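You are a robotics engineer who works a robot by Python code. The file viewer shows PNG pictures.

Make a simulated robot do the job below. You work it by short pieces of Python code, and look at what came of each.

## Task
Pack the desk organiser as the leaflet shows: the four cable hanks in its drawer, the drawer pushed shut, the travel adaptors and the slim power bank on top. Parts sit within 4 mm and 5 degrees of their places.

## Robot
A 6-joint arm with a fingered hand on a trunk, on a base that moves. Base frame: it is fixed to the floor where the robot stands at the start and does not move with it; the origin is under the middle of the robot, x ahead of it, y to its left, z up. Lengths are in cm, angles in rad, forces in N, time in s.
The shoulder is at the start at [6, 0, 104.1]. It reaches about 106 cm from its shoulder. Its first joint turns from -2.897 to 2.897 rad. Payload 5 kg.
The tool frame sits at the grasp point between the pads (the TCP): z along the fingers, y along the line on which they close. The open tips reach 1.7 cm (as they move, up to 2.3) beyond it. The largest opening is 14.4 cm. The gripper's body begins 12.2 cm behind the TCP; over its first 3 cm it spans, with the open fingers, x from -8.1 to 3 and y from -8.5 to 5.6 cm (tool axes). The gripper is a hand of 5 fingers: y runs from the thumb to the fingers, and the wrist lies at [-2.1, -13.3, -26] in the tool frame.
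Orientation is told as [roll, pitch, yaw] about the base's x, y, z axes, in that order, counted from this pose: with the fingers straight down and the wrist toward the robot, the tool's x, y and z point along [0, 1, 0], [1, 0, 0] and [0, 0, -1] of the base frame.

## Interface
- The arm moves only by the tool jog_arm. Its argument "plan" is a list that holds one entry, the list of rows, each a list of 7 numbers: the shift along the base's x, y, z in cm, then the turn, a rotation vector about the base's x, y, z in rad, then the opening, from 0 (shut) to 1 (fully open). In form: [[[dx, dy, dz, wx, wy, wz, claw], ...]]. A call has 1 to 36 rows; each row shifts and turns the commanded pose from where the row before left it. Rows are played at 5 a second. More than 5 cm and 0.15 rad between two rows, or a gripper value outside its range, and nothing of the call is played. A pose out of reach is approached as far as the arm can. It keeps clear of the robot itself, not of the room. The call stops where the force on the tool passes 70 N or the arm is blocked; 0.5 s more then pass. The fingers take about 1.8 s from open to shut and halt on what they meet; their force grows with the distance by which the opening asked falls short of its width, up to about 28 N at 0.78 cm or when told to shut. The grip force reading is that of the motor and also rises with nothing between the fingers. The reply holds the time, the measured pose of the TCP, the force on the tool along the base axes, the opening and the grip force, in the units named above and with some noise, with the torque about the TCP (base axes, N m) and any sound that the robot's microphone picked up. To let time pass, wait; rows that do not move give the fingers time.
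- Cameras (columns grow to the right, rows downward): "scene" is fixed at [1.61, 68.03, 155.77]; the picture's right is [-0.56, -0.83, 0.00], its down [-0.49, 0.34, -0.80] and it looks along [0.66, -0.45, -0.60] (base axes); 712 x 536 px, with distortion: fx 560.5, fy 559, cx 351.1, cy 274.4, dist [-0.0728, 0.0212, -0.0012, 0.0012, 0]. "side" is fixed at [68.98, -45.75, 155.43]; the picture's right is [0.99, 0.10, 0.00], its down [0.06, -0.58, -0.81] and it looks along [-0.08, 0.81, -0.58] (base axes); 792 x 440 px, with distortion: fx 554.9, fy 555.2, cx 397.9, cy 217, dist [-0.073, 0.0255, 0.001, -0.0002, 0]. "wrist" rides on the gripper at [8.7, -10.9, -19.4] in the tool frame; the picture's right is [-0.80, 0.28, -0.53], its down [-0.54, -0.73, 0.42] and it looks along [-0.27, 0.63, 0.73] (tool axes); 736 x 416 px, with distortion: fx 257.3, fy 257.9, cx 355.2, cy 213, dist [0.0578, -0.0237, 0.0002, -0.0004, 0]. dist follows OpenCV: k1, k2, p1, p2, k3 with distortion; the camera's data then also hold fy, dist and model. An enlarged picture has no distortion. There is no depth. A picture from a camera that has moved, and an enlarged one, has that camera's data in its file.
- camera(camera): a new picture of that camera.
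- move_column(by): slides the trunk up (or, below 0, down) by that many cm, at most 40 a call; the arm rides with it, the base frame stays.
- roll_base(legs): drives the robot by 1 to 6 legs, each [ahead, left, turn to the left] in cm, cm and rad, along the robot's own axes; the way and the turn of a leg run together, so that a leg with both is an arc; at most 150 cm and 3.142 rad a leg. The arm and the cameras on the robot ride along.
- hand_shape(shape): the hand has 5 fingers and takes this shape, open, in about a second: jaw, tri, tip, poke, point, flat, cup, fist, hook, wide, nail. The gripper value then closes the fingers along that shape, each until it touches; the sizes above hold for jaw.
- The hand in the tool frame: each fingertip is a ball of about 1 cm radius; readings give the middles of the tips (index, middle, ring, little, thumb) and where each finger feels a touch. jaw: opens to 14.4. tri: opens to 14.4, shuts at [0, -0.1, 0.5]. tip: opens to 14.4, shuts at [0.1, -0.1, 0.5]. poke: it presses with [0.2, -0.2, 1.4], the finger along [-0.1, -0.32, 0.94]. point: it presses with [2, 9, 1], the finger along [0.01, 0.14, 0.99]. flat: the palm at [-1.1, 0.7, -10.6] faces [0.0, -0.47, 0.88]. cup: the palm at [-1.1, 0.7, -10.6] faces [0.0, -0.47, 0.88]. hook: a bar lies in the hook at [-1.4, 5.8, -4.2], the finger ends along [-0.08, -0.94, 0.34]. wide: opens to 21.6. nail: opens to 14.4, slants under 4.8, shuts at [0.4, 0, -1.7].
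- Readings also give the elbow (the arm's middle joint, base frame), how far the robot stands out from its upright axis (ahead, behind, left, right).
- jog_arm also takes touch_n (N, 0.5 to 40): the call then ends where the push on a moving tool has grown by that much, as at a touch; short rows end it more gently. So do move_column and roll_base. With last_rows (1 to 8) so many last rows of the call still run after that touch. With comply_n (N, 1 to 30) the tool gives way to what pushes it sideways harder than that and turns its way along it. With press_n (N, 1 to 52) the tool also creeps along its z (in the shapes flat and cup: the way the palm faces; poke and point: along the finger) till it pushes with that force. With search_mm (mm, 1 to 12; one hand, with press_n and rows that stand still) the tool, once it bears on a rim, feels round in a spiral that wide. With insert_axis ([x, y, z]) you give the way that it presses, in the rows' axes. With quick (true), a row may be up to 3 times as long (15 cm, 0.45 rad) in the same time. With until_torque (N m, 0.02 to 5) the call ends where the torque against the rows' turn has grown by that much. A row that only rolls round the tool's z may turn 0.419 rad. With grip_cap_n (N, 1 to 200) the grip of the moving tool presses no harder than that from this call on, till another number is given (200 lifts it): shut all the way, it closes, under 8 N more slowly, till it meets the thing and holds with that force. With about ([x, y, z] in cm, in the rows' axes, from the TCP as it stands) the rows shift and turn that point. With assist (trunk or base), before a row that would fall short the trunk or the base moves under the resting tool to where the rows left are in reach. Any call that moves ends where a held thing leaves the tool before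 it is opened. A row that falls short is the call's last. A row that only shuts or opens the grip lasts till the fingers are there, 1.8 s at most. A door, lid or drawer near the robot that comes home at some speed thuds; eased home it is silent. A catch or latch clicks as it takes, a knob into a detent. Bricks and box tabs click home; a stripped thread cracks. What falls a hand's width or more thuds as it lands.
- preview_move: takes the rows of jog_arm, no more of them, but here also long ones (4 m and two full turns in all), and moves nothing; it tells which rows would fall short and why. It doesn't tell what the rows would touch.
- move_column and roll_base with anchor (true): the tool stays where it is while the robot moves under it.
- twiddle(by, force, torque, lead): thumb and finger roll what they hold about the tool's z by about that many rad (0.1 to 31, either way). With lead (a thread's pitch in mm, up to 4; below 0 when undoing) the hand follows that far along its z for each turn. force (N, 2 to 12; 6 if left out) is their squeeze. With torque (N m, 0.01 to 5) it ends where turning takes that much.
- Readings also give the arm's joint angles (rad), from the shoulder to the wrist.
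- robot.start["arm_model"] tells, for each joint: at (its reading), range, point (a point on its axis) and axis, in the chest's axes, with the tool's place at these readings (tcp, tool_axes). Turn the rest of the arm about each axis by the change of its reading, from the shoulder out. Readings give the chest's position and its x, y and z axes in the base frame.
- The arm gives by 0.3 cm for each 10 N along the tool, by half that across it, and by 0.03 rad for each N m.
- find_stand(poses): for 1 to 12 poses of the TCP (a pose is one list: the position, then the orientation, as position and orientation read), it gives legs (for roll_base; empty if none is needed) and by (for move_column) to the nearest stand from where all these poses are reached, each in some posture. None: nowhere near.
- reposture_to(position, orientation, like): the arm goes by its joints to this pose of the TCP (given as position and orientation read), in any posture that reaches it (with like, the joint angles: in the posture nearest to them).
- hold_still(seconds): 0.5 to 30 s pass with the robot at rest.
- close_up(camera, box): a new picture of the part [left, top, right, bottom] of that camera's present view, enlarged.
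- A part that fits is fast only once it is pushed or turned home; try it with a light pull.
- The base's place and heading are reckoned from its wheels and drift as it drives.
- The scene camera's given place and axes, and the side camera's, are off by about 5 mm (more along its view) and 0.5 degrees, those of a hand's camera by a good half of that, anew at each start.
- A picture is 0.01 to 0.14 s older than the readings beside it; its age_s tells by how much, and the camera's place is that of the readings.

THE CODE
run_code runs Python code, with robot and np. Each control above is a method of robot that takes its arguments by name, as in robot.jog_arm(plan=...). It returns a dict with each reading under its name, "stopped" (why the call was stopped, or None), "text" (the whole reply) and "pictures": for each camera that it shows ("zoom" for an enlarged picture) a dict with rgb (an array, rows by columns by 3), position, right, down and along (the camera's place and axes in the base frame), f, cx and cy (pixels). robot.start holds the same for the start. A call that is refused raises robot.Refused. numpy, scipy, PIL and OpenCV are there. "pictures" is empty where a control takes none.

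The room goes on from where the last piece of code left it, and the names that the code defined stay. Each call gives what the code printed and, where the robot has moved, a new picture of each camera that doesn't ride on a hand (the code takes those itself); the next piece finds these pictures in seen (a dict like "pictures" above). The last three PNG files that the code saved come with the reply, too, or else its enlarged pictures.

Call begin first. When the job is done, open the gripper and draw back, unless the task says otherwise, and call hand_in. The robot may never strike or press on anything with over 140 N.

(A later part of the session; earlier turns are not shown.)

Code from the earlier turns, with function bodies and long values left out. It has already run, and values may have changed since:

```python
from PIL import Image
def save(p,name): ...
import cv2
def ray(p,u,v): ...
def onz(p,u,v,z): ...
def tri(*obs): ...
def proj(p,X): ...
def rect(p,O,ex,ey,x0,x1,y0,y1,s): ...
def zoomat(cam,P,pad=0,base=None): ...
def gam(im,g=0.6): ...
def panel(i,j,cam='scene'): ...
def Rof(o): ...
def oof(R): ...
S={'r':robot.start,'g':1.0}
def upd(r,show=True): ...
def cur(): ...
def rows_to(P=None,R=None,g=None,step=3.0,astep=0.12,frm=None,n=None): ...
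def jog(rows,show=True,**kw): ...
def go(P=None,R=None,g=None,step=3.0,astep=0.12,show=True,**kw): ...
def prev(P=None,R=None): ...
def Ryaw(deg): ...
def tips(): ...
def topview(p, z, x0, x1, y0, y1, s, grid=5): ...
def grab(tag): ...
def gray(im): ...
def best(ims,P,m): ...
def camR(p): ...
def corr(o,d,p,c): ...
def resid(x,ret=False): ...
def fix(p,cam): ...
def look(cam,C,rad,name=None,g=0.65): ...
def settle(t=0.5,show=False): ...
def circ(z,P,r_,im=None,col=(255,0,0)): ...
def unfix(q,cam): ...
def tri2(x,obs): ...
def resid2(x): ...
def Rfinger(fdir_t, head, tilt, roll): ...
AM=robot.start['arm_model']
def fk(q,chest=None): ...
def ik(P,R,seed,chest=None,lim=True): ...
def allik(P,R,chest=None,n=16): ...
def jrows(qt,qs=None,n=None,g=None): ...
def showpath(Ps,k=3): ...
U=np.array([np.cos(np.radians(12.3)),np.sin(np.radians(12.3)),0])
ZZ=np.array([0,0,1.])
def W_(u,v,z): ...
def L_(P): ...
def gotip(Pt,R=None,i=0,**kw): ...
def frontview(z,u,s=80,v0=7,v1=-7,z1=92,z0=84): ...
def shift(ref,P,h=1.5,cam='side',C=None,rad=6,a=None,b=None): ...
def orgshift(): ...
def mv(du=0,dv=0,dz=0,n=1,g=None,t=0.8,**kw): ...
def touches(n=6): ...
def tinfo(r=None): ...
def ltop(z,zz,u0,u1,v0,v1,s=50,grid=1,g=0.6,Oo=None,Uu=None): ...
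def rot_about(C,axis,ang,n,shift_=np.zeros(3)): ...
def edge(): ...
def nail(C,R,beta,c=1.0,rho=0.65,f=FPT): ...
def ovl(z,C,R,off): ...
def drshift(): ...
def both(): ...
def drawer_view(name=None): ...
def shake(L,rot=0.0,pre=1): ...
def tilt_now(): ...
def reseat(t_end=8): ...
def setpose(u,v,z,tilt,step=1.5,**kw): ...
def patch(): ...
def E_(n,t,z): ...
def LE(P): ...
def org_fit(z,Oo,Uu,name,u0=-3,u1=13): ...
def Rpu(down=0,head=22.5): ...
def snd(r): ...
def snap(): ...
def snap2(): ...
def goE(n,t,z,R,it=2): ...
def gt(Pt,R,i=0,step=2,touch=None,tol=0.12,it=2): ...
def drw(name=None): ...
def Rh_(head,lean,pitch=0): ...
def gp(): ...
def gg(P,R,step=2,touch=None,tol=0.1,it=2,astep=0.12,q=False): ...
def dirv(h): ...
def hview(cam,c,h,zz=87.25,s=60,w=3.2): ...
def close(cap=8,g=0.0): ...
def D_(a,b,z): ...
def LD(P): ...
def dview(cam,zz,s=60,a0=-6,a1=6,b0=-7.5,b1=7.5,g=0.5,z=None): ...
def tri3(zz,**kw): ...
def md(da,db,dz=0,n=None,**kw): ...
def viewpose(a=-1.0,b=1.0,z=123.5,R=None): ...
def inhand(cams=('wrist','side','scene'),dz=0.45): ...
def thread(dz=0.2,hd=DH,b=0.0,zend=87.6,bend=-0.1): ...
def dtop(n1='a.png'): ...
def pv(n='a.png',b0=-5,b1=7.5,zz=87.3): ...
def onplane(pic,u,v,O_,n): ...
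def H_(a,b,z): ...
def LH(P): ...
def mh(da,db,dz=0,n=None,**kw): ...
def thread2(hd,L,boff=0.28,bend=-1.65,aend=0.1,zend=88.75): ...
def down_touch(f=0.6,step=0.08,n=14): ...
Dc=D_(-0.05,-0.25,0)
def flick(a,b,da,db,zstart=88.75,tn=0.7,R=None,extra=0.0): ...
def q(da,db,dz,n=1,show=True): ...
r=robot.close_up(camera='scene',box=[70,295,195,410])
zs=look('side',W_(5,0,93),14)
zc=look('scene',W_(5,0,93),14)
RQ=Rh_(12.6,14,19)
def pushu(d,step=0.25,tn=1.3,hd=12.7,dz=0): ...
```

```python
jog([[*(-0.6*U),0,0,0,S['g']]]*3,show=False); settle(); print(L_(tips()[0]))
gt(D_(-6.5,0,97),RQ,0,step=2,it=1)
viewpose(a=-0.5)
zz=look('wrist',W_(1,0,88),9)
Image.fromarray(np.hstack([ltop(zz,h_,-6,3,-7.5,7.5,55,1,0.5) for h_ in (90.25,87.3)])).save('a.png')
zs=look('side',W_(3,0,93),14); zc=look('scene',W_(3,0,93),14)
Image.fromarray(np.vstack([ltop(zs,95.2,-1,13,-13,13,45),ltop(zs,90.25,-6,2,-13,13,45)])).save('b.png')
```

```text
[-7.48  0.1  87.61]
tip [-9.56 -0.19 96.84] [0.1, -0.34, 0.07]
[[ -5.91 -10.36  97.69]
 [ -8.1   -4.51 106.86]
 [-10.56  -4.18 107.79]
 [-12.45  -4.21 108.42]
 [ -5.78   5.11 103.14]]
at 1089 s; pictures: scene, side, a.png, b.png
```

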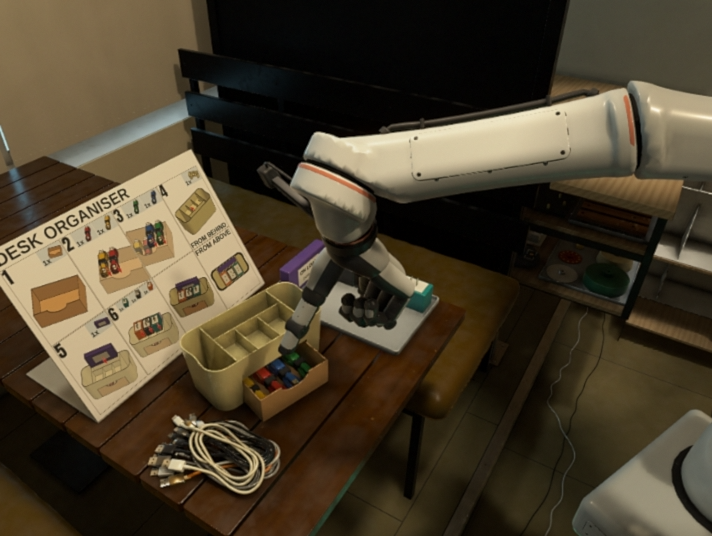

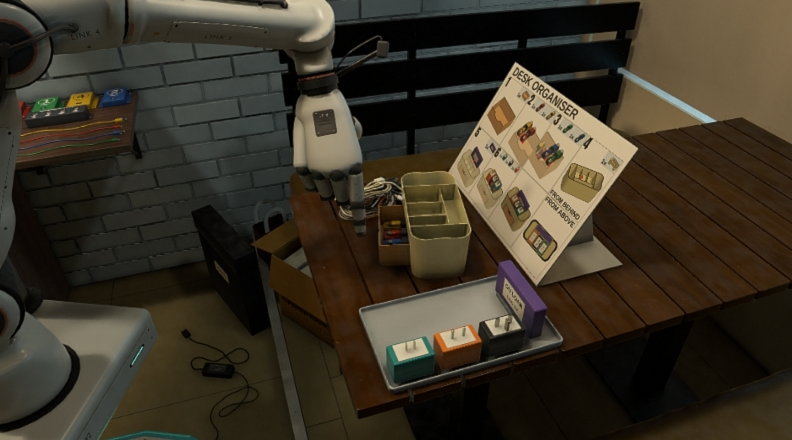

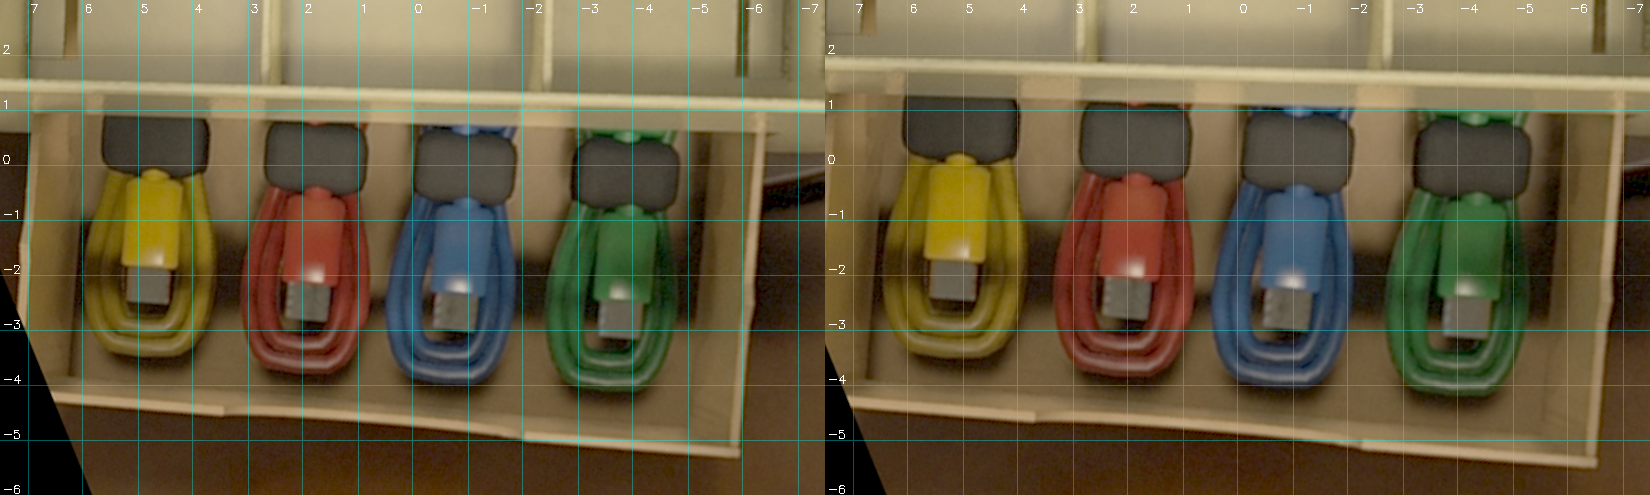

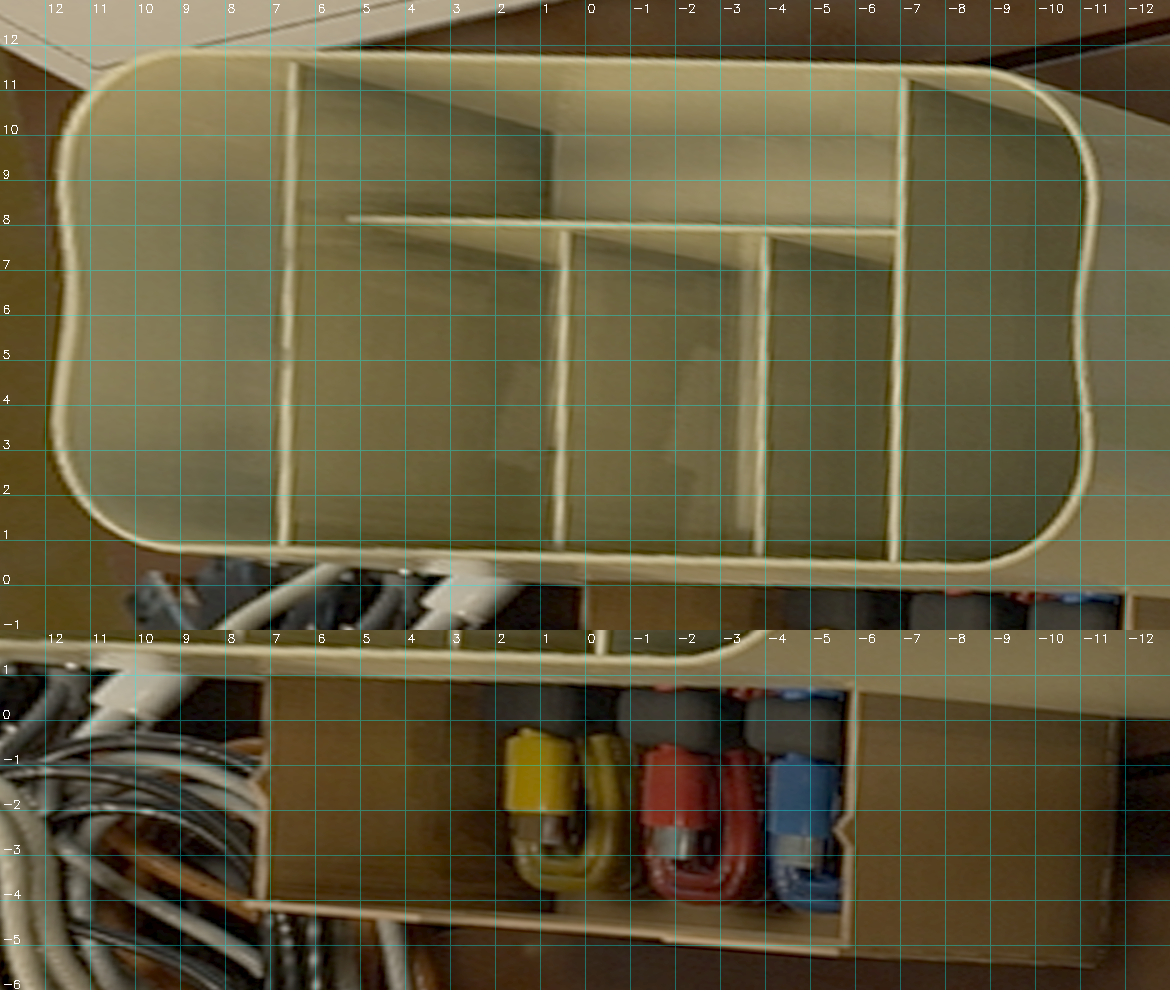

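```python
DH=7.75; Dc=W_(-4.68,0.75,0)+5.04*dirv(DH)
Image.fromarray(np.hstack([dview('wrist',h_,s=55,a0=-6,a1=2,z=zz) for h_ in (90.25,87.3)])).save('a.png')
Image.fromarray(dview('wrist',87.3,s=90,a0=-5.5,a1=1.5,z=zz)).save('b.png')
```

```text
at 1089 s; pictures: a.png, b.png
```

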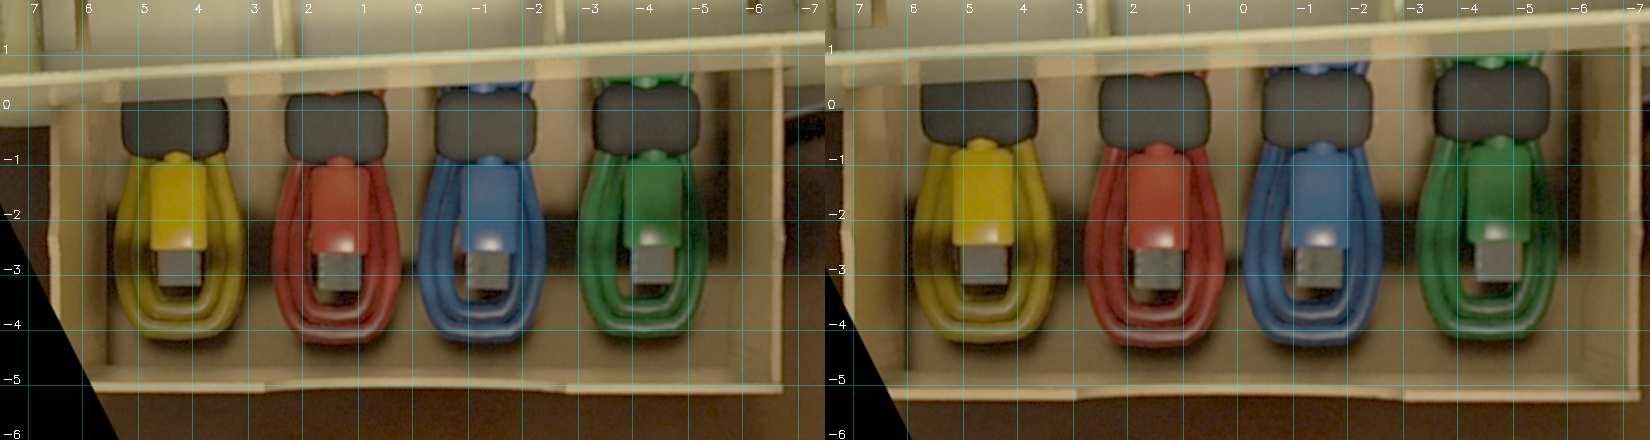

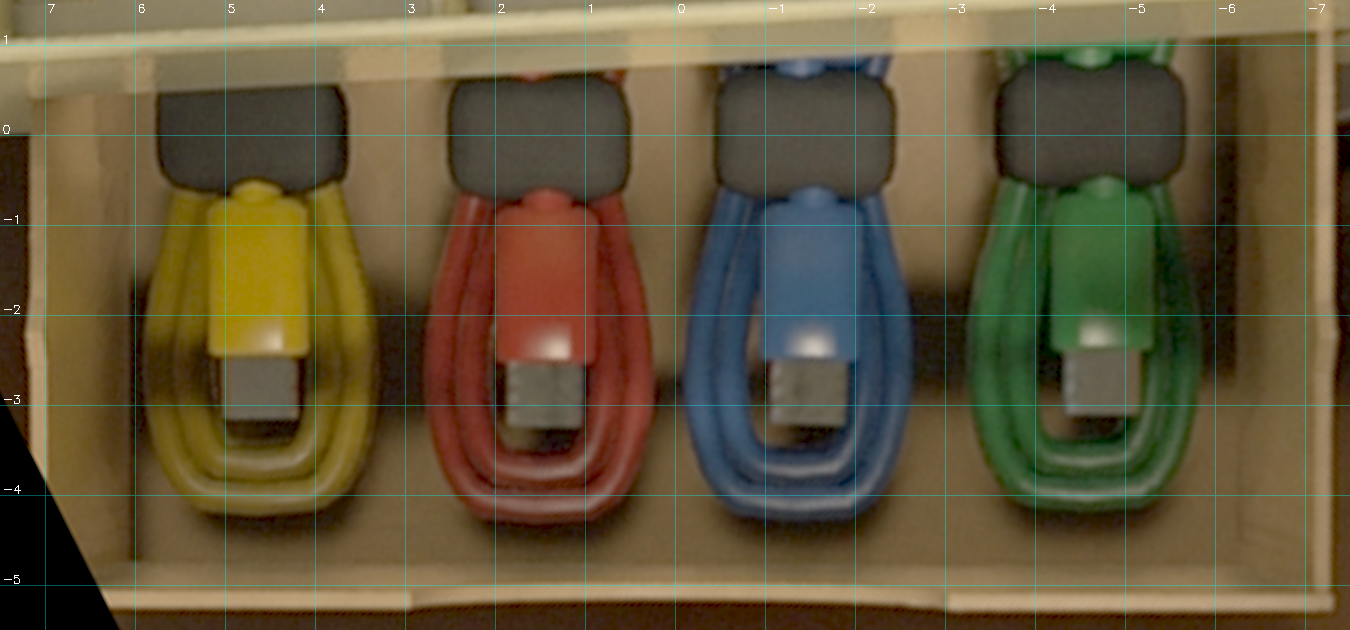

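```python
gg(W_(-9,0,103),Rh_(11,15),step=3,it=1)
jog([[0,0,0,0,0,0,0.0]]*4,show=False,grip_cap_n=8); settle(); print(S['r']['fingertips'],S['r']['width'])
RS=Rh_(11,20)
gg(W_(-7.2,0.2,93),RS,step=2,it=1)
gg(W_(-6.6,0.2,87.5),RS,step=1.2,touch=2,it=2)
print(L_(tips()))
def pushv(du,dv=0,step=0.2,tn=1.5,hd=11.0,dz=0):
    v=du*dirv(hd)+dv*dirv(hd+90)+dz*ZZ; n=max(1,int(np.ceil(np.linalg.norm(v)/step))); v=v/n
    r=jog([[*map(float,v),0,0,0,S['g']]]*n,show=False,touch_n=tn); st=r['stopped']; s_=snd(r); r=settle()
    print('tips',L_(tips()[[0,4]]).tolist(),r['mean force'],r.get('touch'),st,s_); return st
pushv(0.9); pushv(1.3,-0.25)
zs=look('side',W_(3,0,93),14)
Image.fromarray(np.vstack([ltop(zs,95.2,-1,13,-13,13,45),ltop(zs,90.25,-6,2,-13,13,45)])).save('b.png')
z=look('wrist',W_(-1,0,88),8,'a.png')
```

```text
gp [ 51.62  40.28 102.86] local [ -9.21   0.37 102.86] F [0.25, 0.07, -0.02] w 12.88
[[0.19, 0.61, 0.64], [-1.25, -0.48, -7.19], [-3.49, -0.98, -8.26], [-5.27, -1.08, -9.16], [-0.06, -1.17, 0.42]] 0.0
gp [53.69 40.3  93.25] local [-7.18 -0.05 93.25] F [0.1, -0.02, -0.12] w 0.0
gp [54.19 40.72 87.45] local [-6.61  0.25 87.45] F [0.46, -0.18, -0.36] w 0.0
[[ -6.27  -0.45  87.37]
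 [-10.74   0.64  95.27]
 [-13.14   0.95  95.5 ]
 [-15.17   1.3   95.53]
 [ -6.7    1.08  87.47]]
tips [[-5.54, -0.76, 87.4], [-5.97, 0.78, 87.5]] [-0.27, 0.26, 0.17] None None None
tips [[-4.09, -0.94, 87.48], [-4.53, 0.6, 87.58]] [-0.54, 0.28, -0.33] None None None
at 1110 s; pictures: scene, side, b.png, a.png
```

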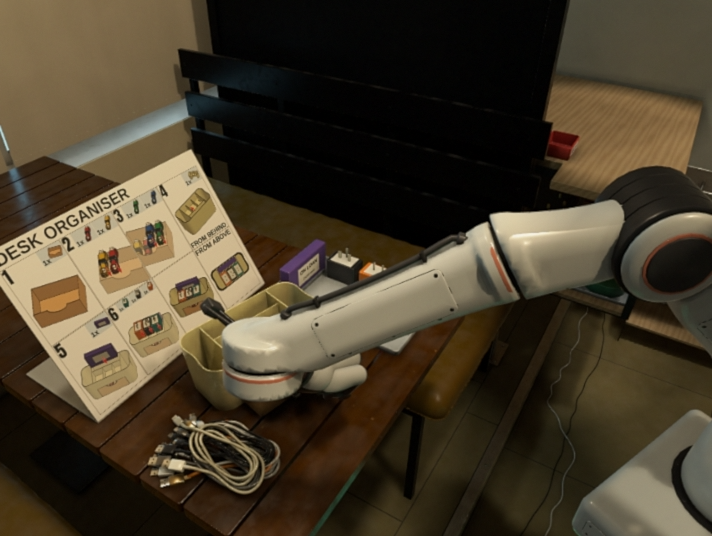

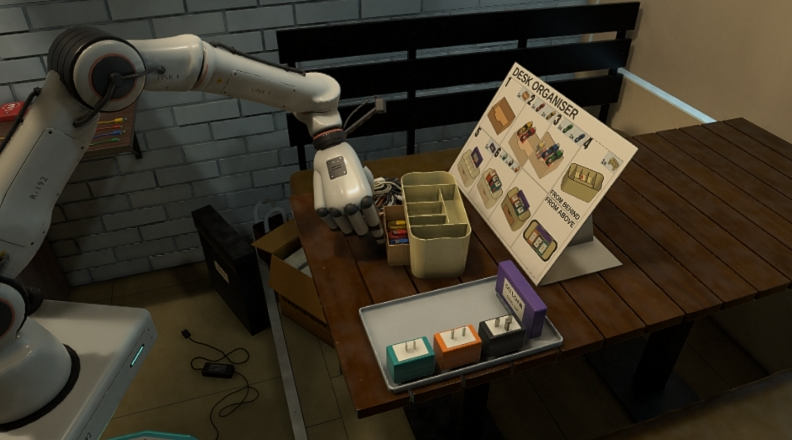

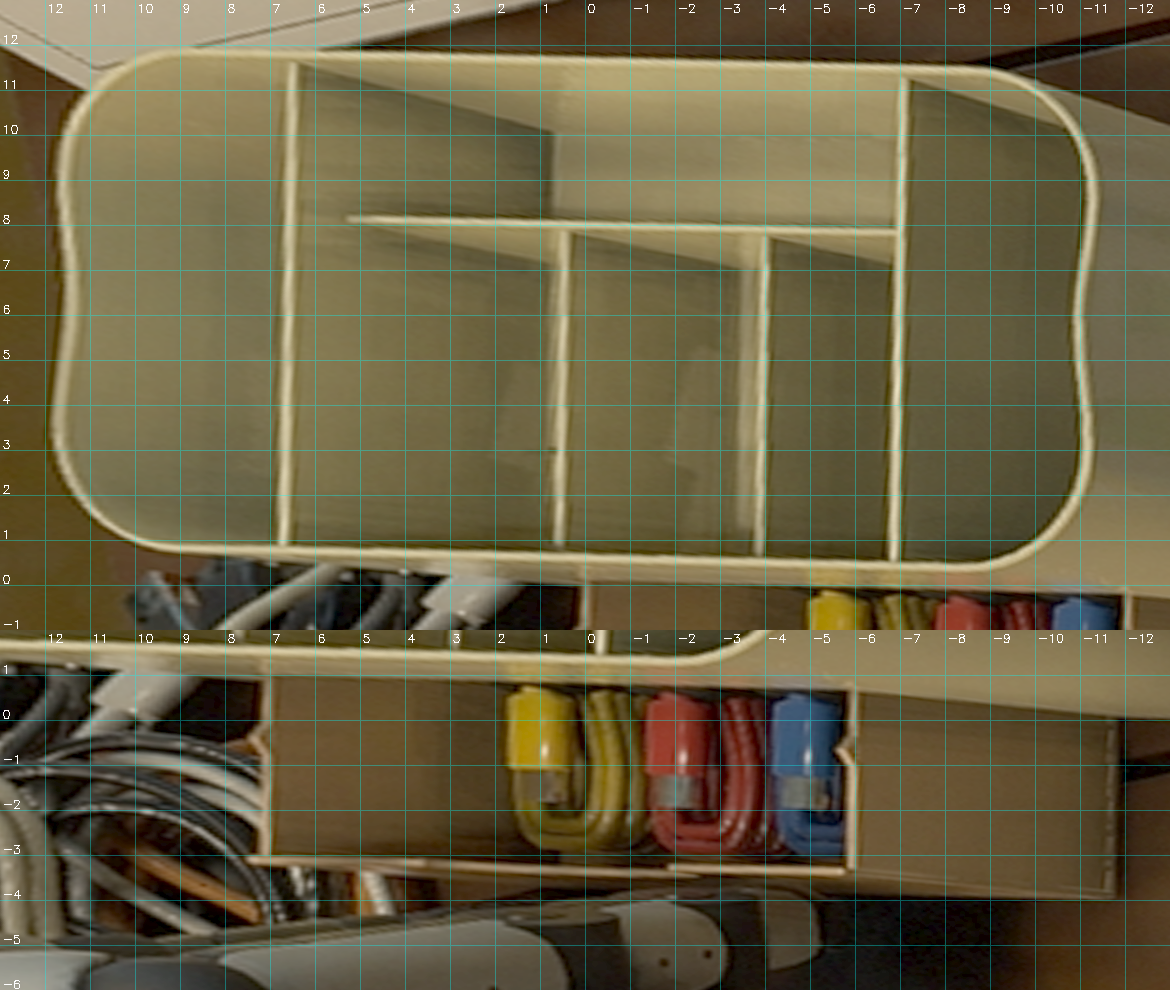

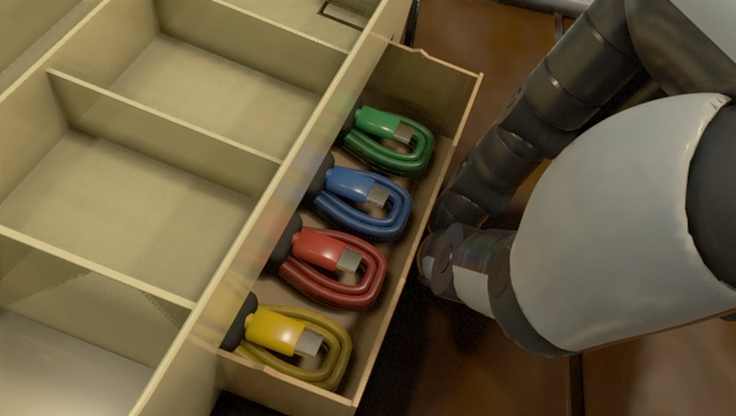

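```python
pushv(-0.4,step=0.4); pushv(0,1.1,step=0.6); pushv(0.4); pushv(2.75,0,tn=1.2)
zs=look('side',W_(3,0,93),14)
Image.fromarray(np.vstack([ltop(zs,95.2,-1,13,-13,13,45),ltop(zs,90.25,-3,3,-13,13,45)])).save('b.png')
z=look('wrist',W_(0,0,88),8,'a.png')
```

```text
tips [[-4.43, -1.03, 87.36], [-4.86, 0.51, 87.46]] [0.12, -0.41, 0.01] None None None
tips [[-4.44, -0.0, 87.31], [-4.88, 1.53, 87.41]] [-0.22, -0.03, -0.05] None None None
tips [[-4.08, 0.11, 87.52], [-4.51, 1.65, 87.62]] [-0.39, 0.24, -0.39] None None None
tips [[-1.28, -0.07, 87.4], [-1.71, 1.48, 87.49]] [-0.25, -0.4, 0.18] None None None
at 1118 s; pictures: scene, side, b.png, a.png
```

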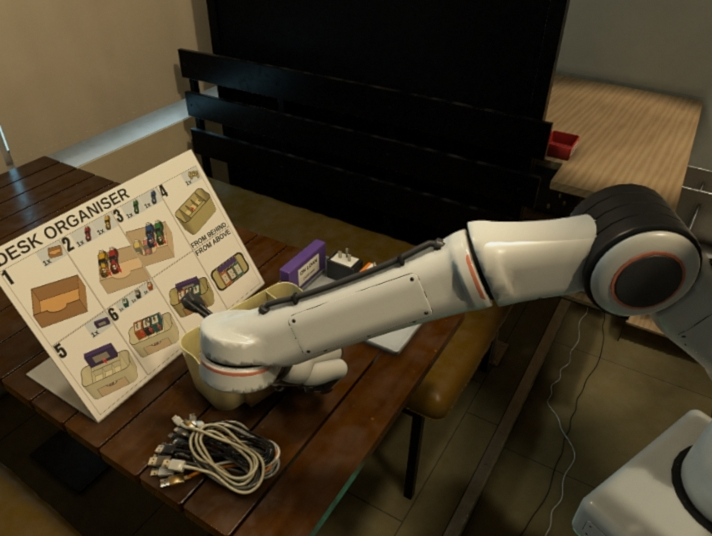

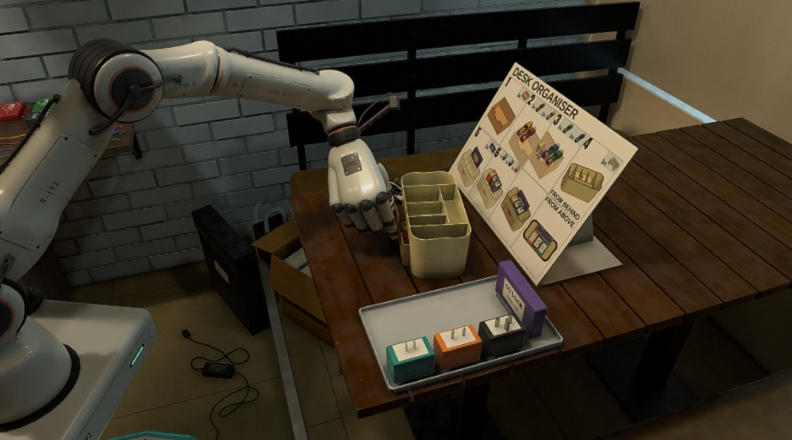

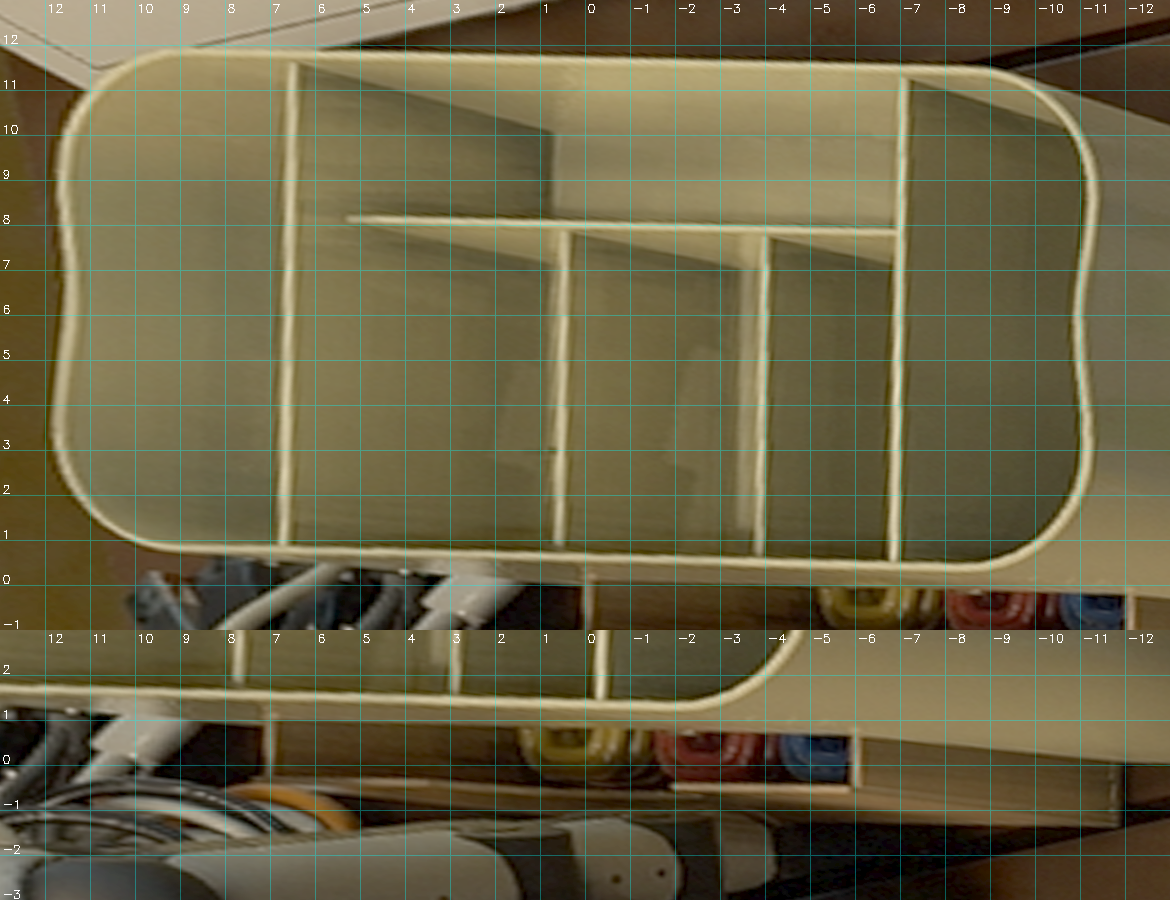

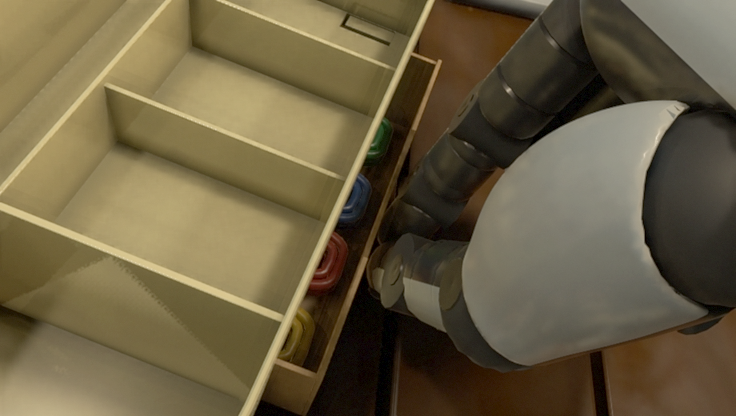

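```python
pushv(0.75,0,step=0.08,tn=2.5)
zs=look('side',W_(3,0,93),14)
Image.fromarray(np.vstack([ltop(zs,95.2,-1,13,-13,13,45),ltop(zs,90.25,-3,3,-13,13,45)])).save('b.png')
```

```text
tips [[-0.59, -0.03, 87.31], [-1.02, 1.51, 87.4]] [-0.53, -0.13, -0.13] None None None
at 1121 s; pictures: scene, side, b.png
```

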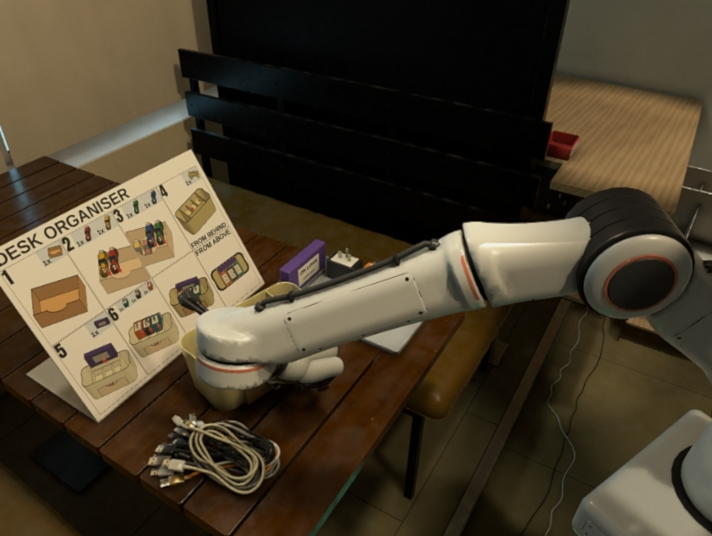

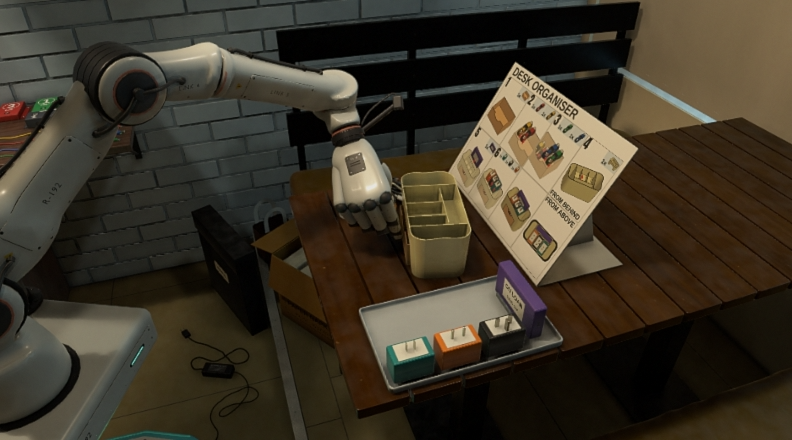

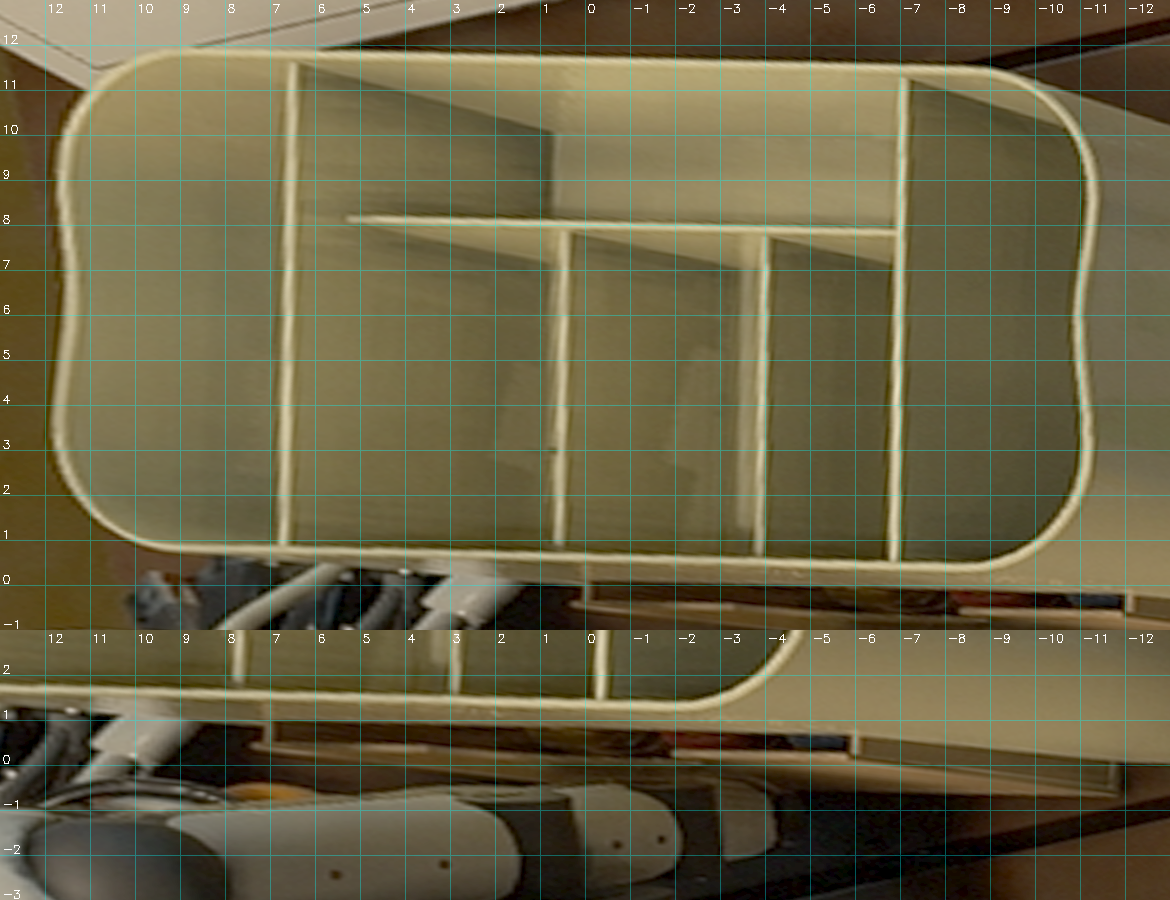

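```python
pushv(0.5,0,step=0.06,tn=2.5)
zs=look('side',W_(3,0,93),14)
Image.fromarray(np.vstack([ltop(zs,95.2,-1,13,-13,13,45),ltop(zs,90.25,-3,3,-13,13,45)])).save('b.png')
z=look('side',W_(0.5,-6,88),4.5,'a.png')
```

```text
tips [[-0.27, 0.05, 87.33], [-0.7, 1.59, 87.42]] [-0.41, 0.0, -0.07] None None None
at 1123 s; pictures: scene, side, b.png, a.png
```

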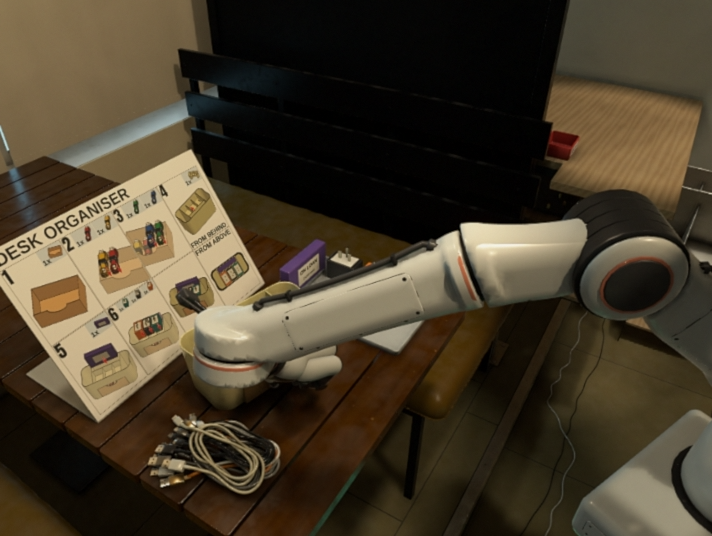

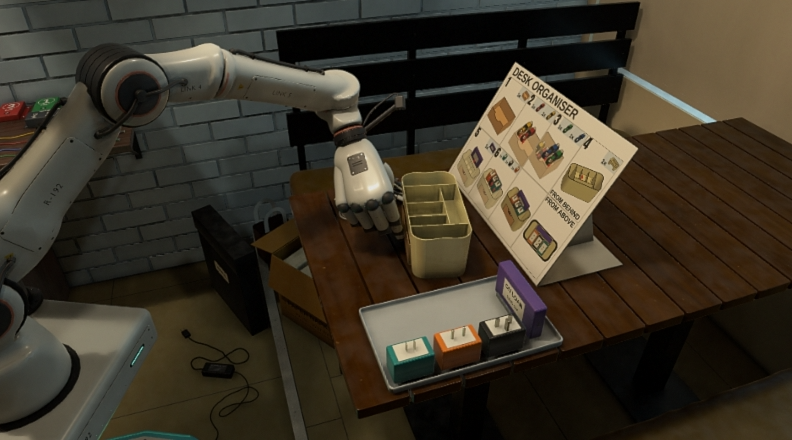

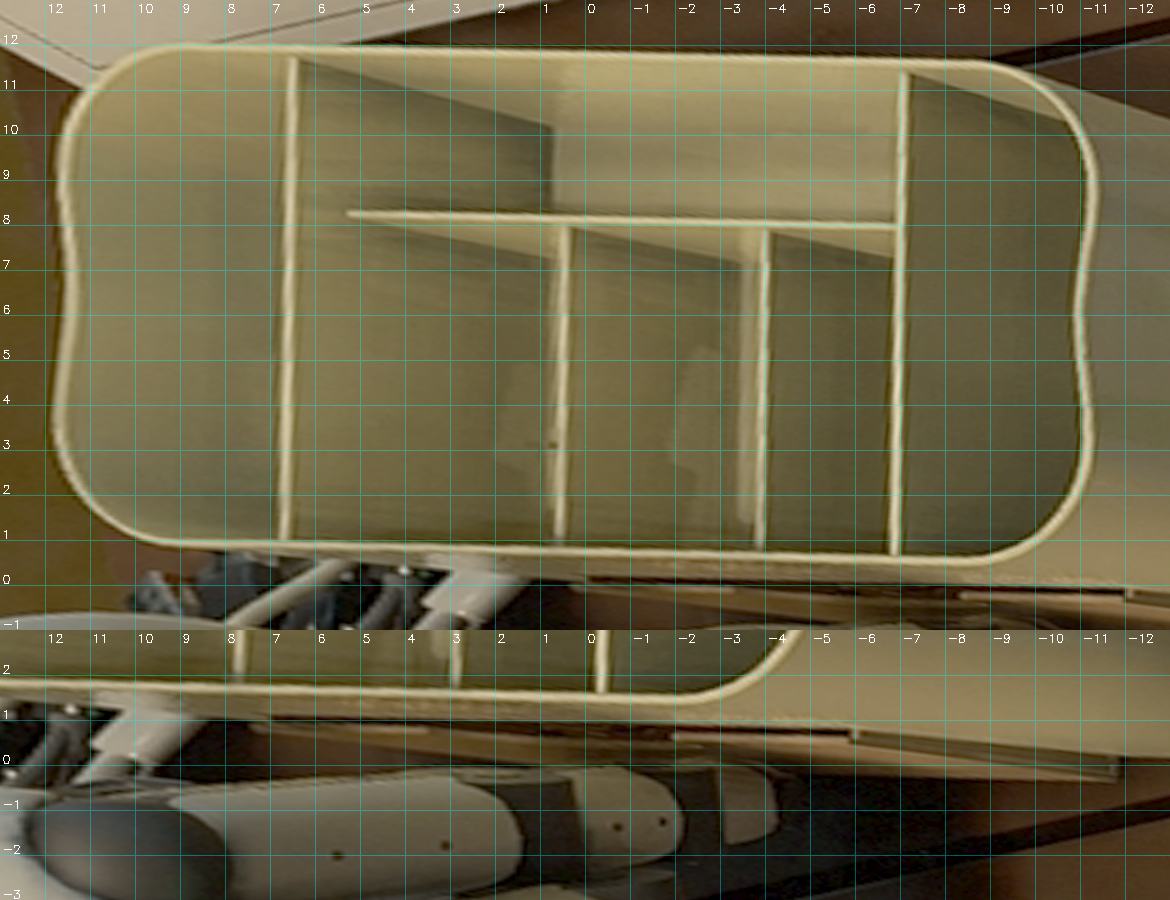

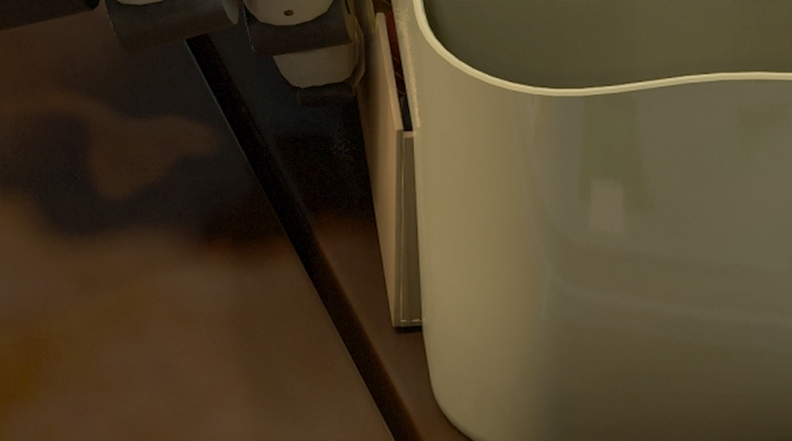

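```python
pushv(-2.0,step=0.7,tn=5)
gg(W_(-5,0,102),Rh_(11,15),step=3,it=1)
def Rp_(yaw,pitch=0,lean=0): return Rh_(yaw+90,lean,pitch)
```

```text
tips [[-2.2, 0.11, 87.41], [-2.63, 1.66, 87.5]] [-0.38, 0.17, -0.24] None None None
gp [ 55.8   40.93 101.8 ] local [ -4.99   0.12 101.8 ] F [-0.17, -0.09, 0.21] w 0.0
at 1128 s; pictures: scene, side
```

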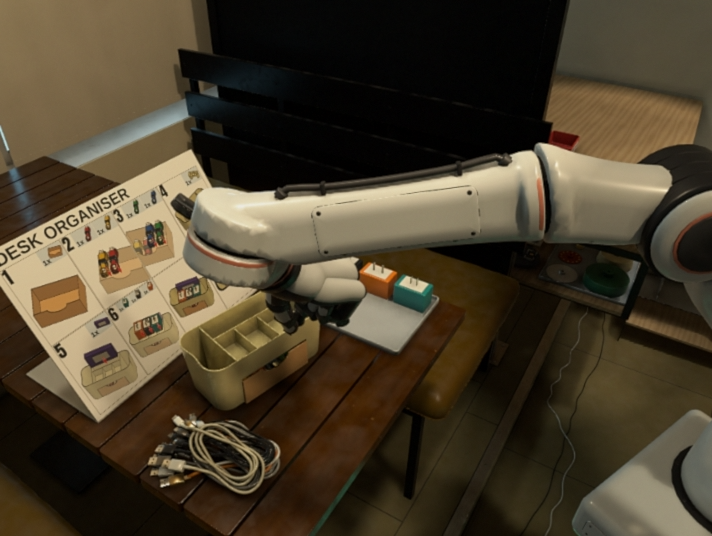

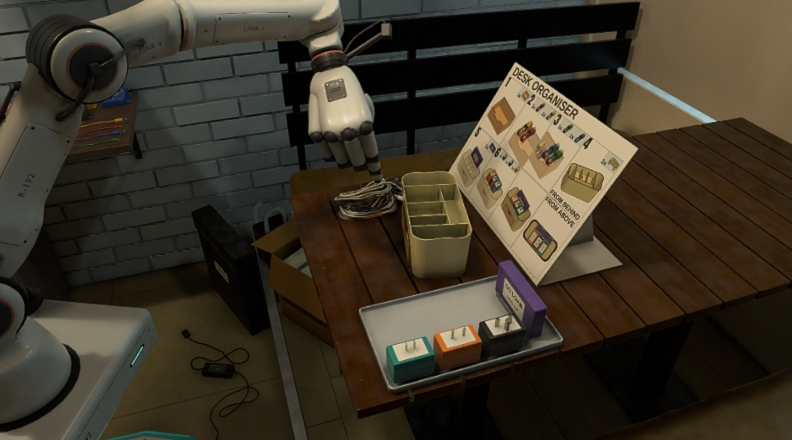

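```python
go(W_(2,0.3,106),Rh_(55,5),step=3,show=False)
upd(robot.hand_shape(shape='jaw'),False); S['g']=1.0
go(W_(5.5,0.3,105),Rp_(11,0),g=0.82,step=3,show=False); r=settle(); print(r['joint angles'],r['width'],r['fingertips'])
q0=np.array(r['joint angles'])
for pt in (0,-8,-12,-16,-20,-24):
    for z_ in (100,91):
        try: print(pt,z_,ik(W_(6,0.3,z_),Rp_(11,pt),q0))
        except Exception as e: print('err',e); break
p,R=cur(); zs=look('side',p+[0,0,3],12)
def profile(pic,x=0.5,y0=-11,y1=11,z0=-13,z1=3,s=45):
    p,R=cur(); im=gam(rect(pic,p+R@np.array([x,y0,z0]),R[:,1],R[:,2],0,y1-y0,0,z1-z0,s),0.55).copy()
    for k in range(y1-y0+1): cv2.line(im,(k*s,0),(k*s,im.shape[0]),(0,160,160),1); cv2.putText(im,'%d'%(y0+k),(k*s+2,12),0,0.45,(255,255,255),1)
    for k in range(z1-z0+1): cv2.line(im,(0,k*s),(im.shape[1],k*s),(0,160,160),1); cv2.putText(im,'%d'%(z0+k),(2,k*s-2),0,0.45,(255,255,255),1)
    return im
Image.fromarray(profile(zs)).save('a.png')
zc=look('scene',p+[0,0,3],13); Image.fromarray(profile(zc)).save('b.png')
```

```text
[-0.688, 0.483, 0.0, 1.25, -0.656, 1.002, 0.403] 11.7 [[0.81, 6.88, 0.5], [-1.48, 6.89, 0.66], [-3.96, 6.98, 0.02], [-6.09, 7.12, -2.15], [-0.02, -6.99, 0.4]]
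err index 3 is out of bounds for axis 0 with size 3
err index 3 is out of bounds for axis 0 with size 3
err index 3 is out of bounds for axis 0 with size 3
err index 3 is out of bounds for axis 0 with size 3
err index 3 is out of bounds for axis 0 with size 3
err index 3 is out of bounds for axis 0 with size 3
at 1133 s; pictures: scene, side, a.png, b.png
```

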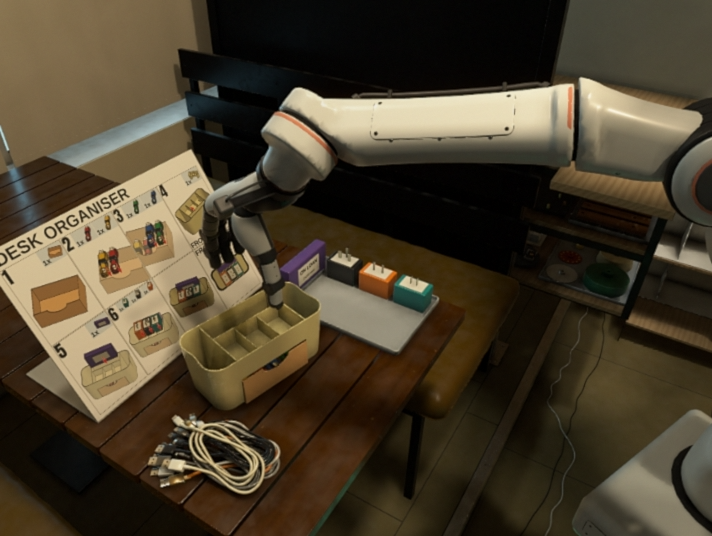

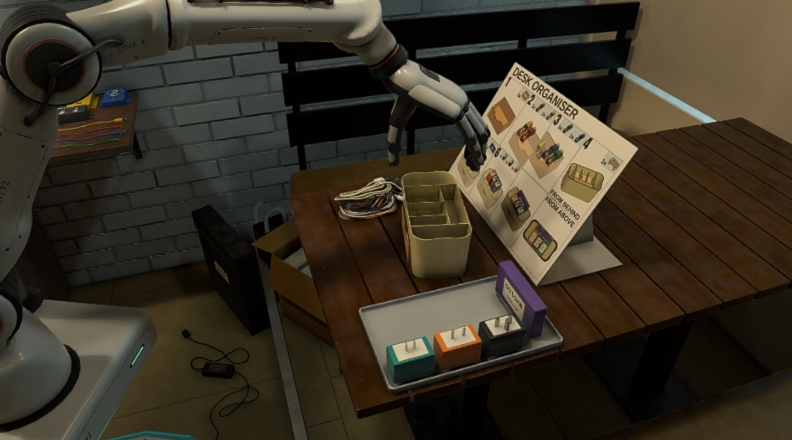

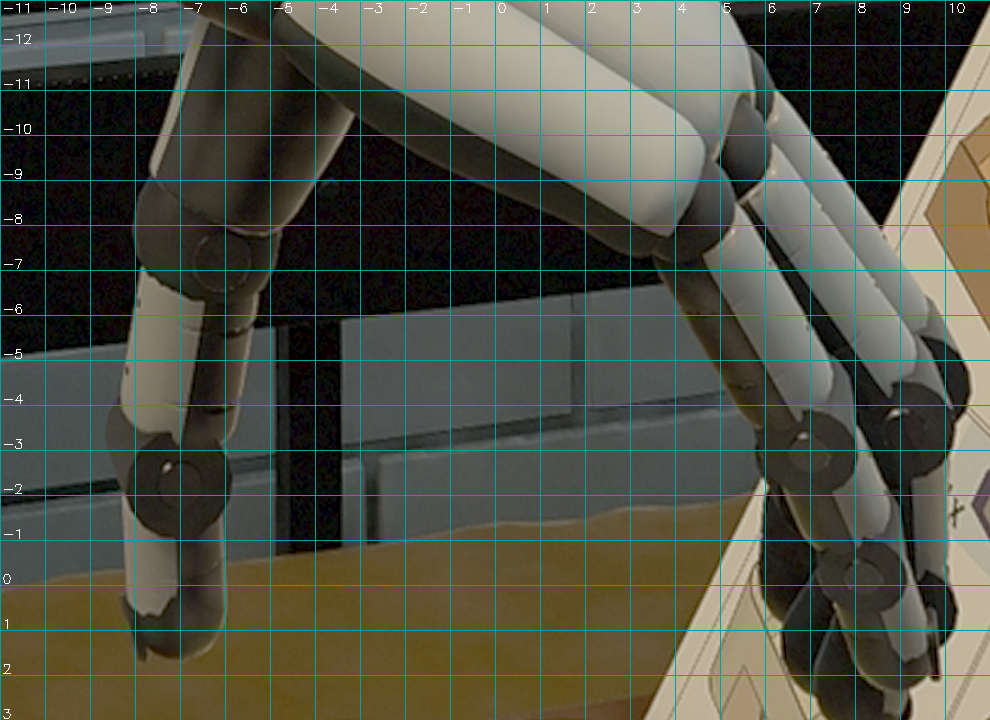

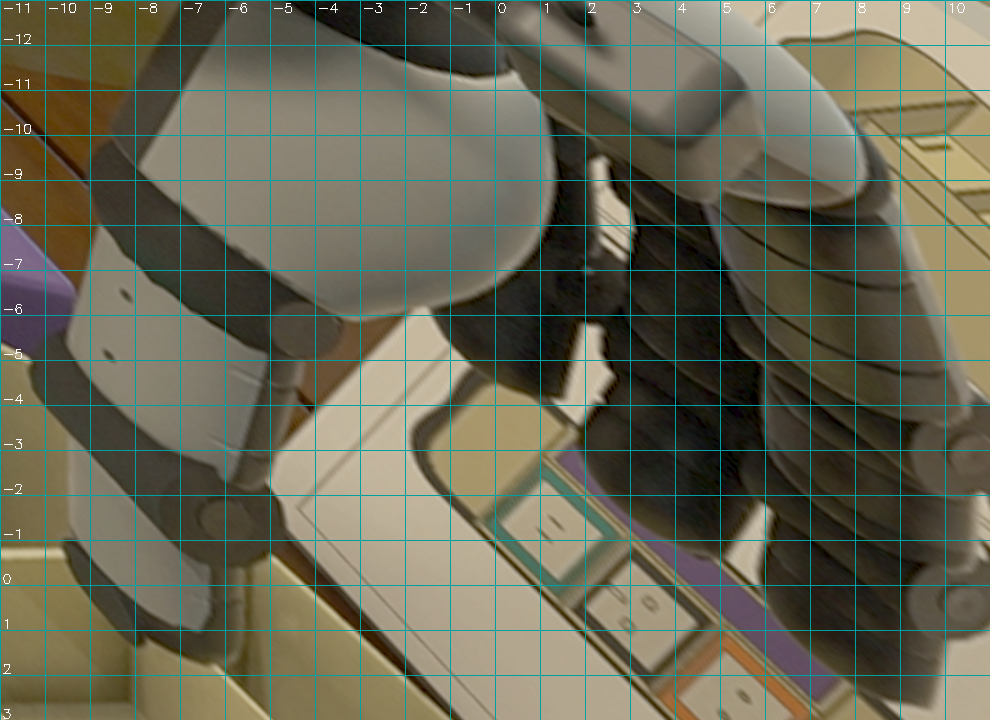

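```python
print(AM.keys())
J=AM['joints'] if 'joints' in AM else None
if J is not None:
    q0=np.array([j['at'] for j in J]); RG=np.array([j['range'] for j in J]); print(fk(np.array(S['r']['joint angles']))[0],cur()[0])
upd(robot.hand_shape(shape='tri'),False); S['g']=1.0
RT=Rp_(11,-19)
OH=11.0; Oc=W_(0.82,0.25,0)   # organiser frame: rim front centre
def G_(a,b,z): return Oc+a*dirv(OH)+b*dirv(OH+90)+z*ZZ
def LG(P): P=np.array(P); return np.stack([(P-Oc)@dirv(OH),(P-Oc)@dirv(OH+90),P[...,2]],-1).round(2)
gg(G_(5.4,0.1,103),RT,step=2,it=1)
gg(G_(5.4,0.1,94),RT,step=1.5,touch=2,it=2)
print(LG(tips()),S['r']['joint angles'])
z=look('side',G_(5,0,94),13,'a.png')
```

```text
dict_keys(['at', 'range', 'point', 'axis', 'slides', 'tcp', 'tool_axes'])
gp [ 66.64  43.27 103.01] local [  6.09   0.09 103.01] F [-0.12, -0.04, -0.05] w 14.31
gp [66.54 43.39 93.88] local [ 6.03  0.24 93.88] F [0.06, -0.1, -0.09] w 14.31
[[ 12.83   1.29  96.48]
 [ 12.98  -1.26  96.55]
 [  1.5   -3.56 101.49]
 [  1.03  -5.08 102.33]
 [ -2.68   0.11  91.37]] [-0.75, 0.438, 0.0, 1.73, -1.567, 0.539, 1.607]
at 1142 s; pictures: scene, side, a.png
```

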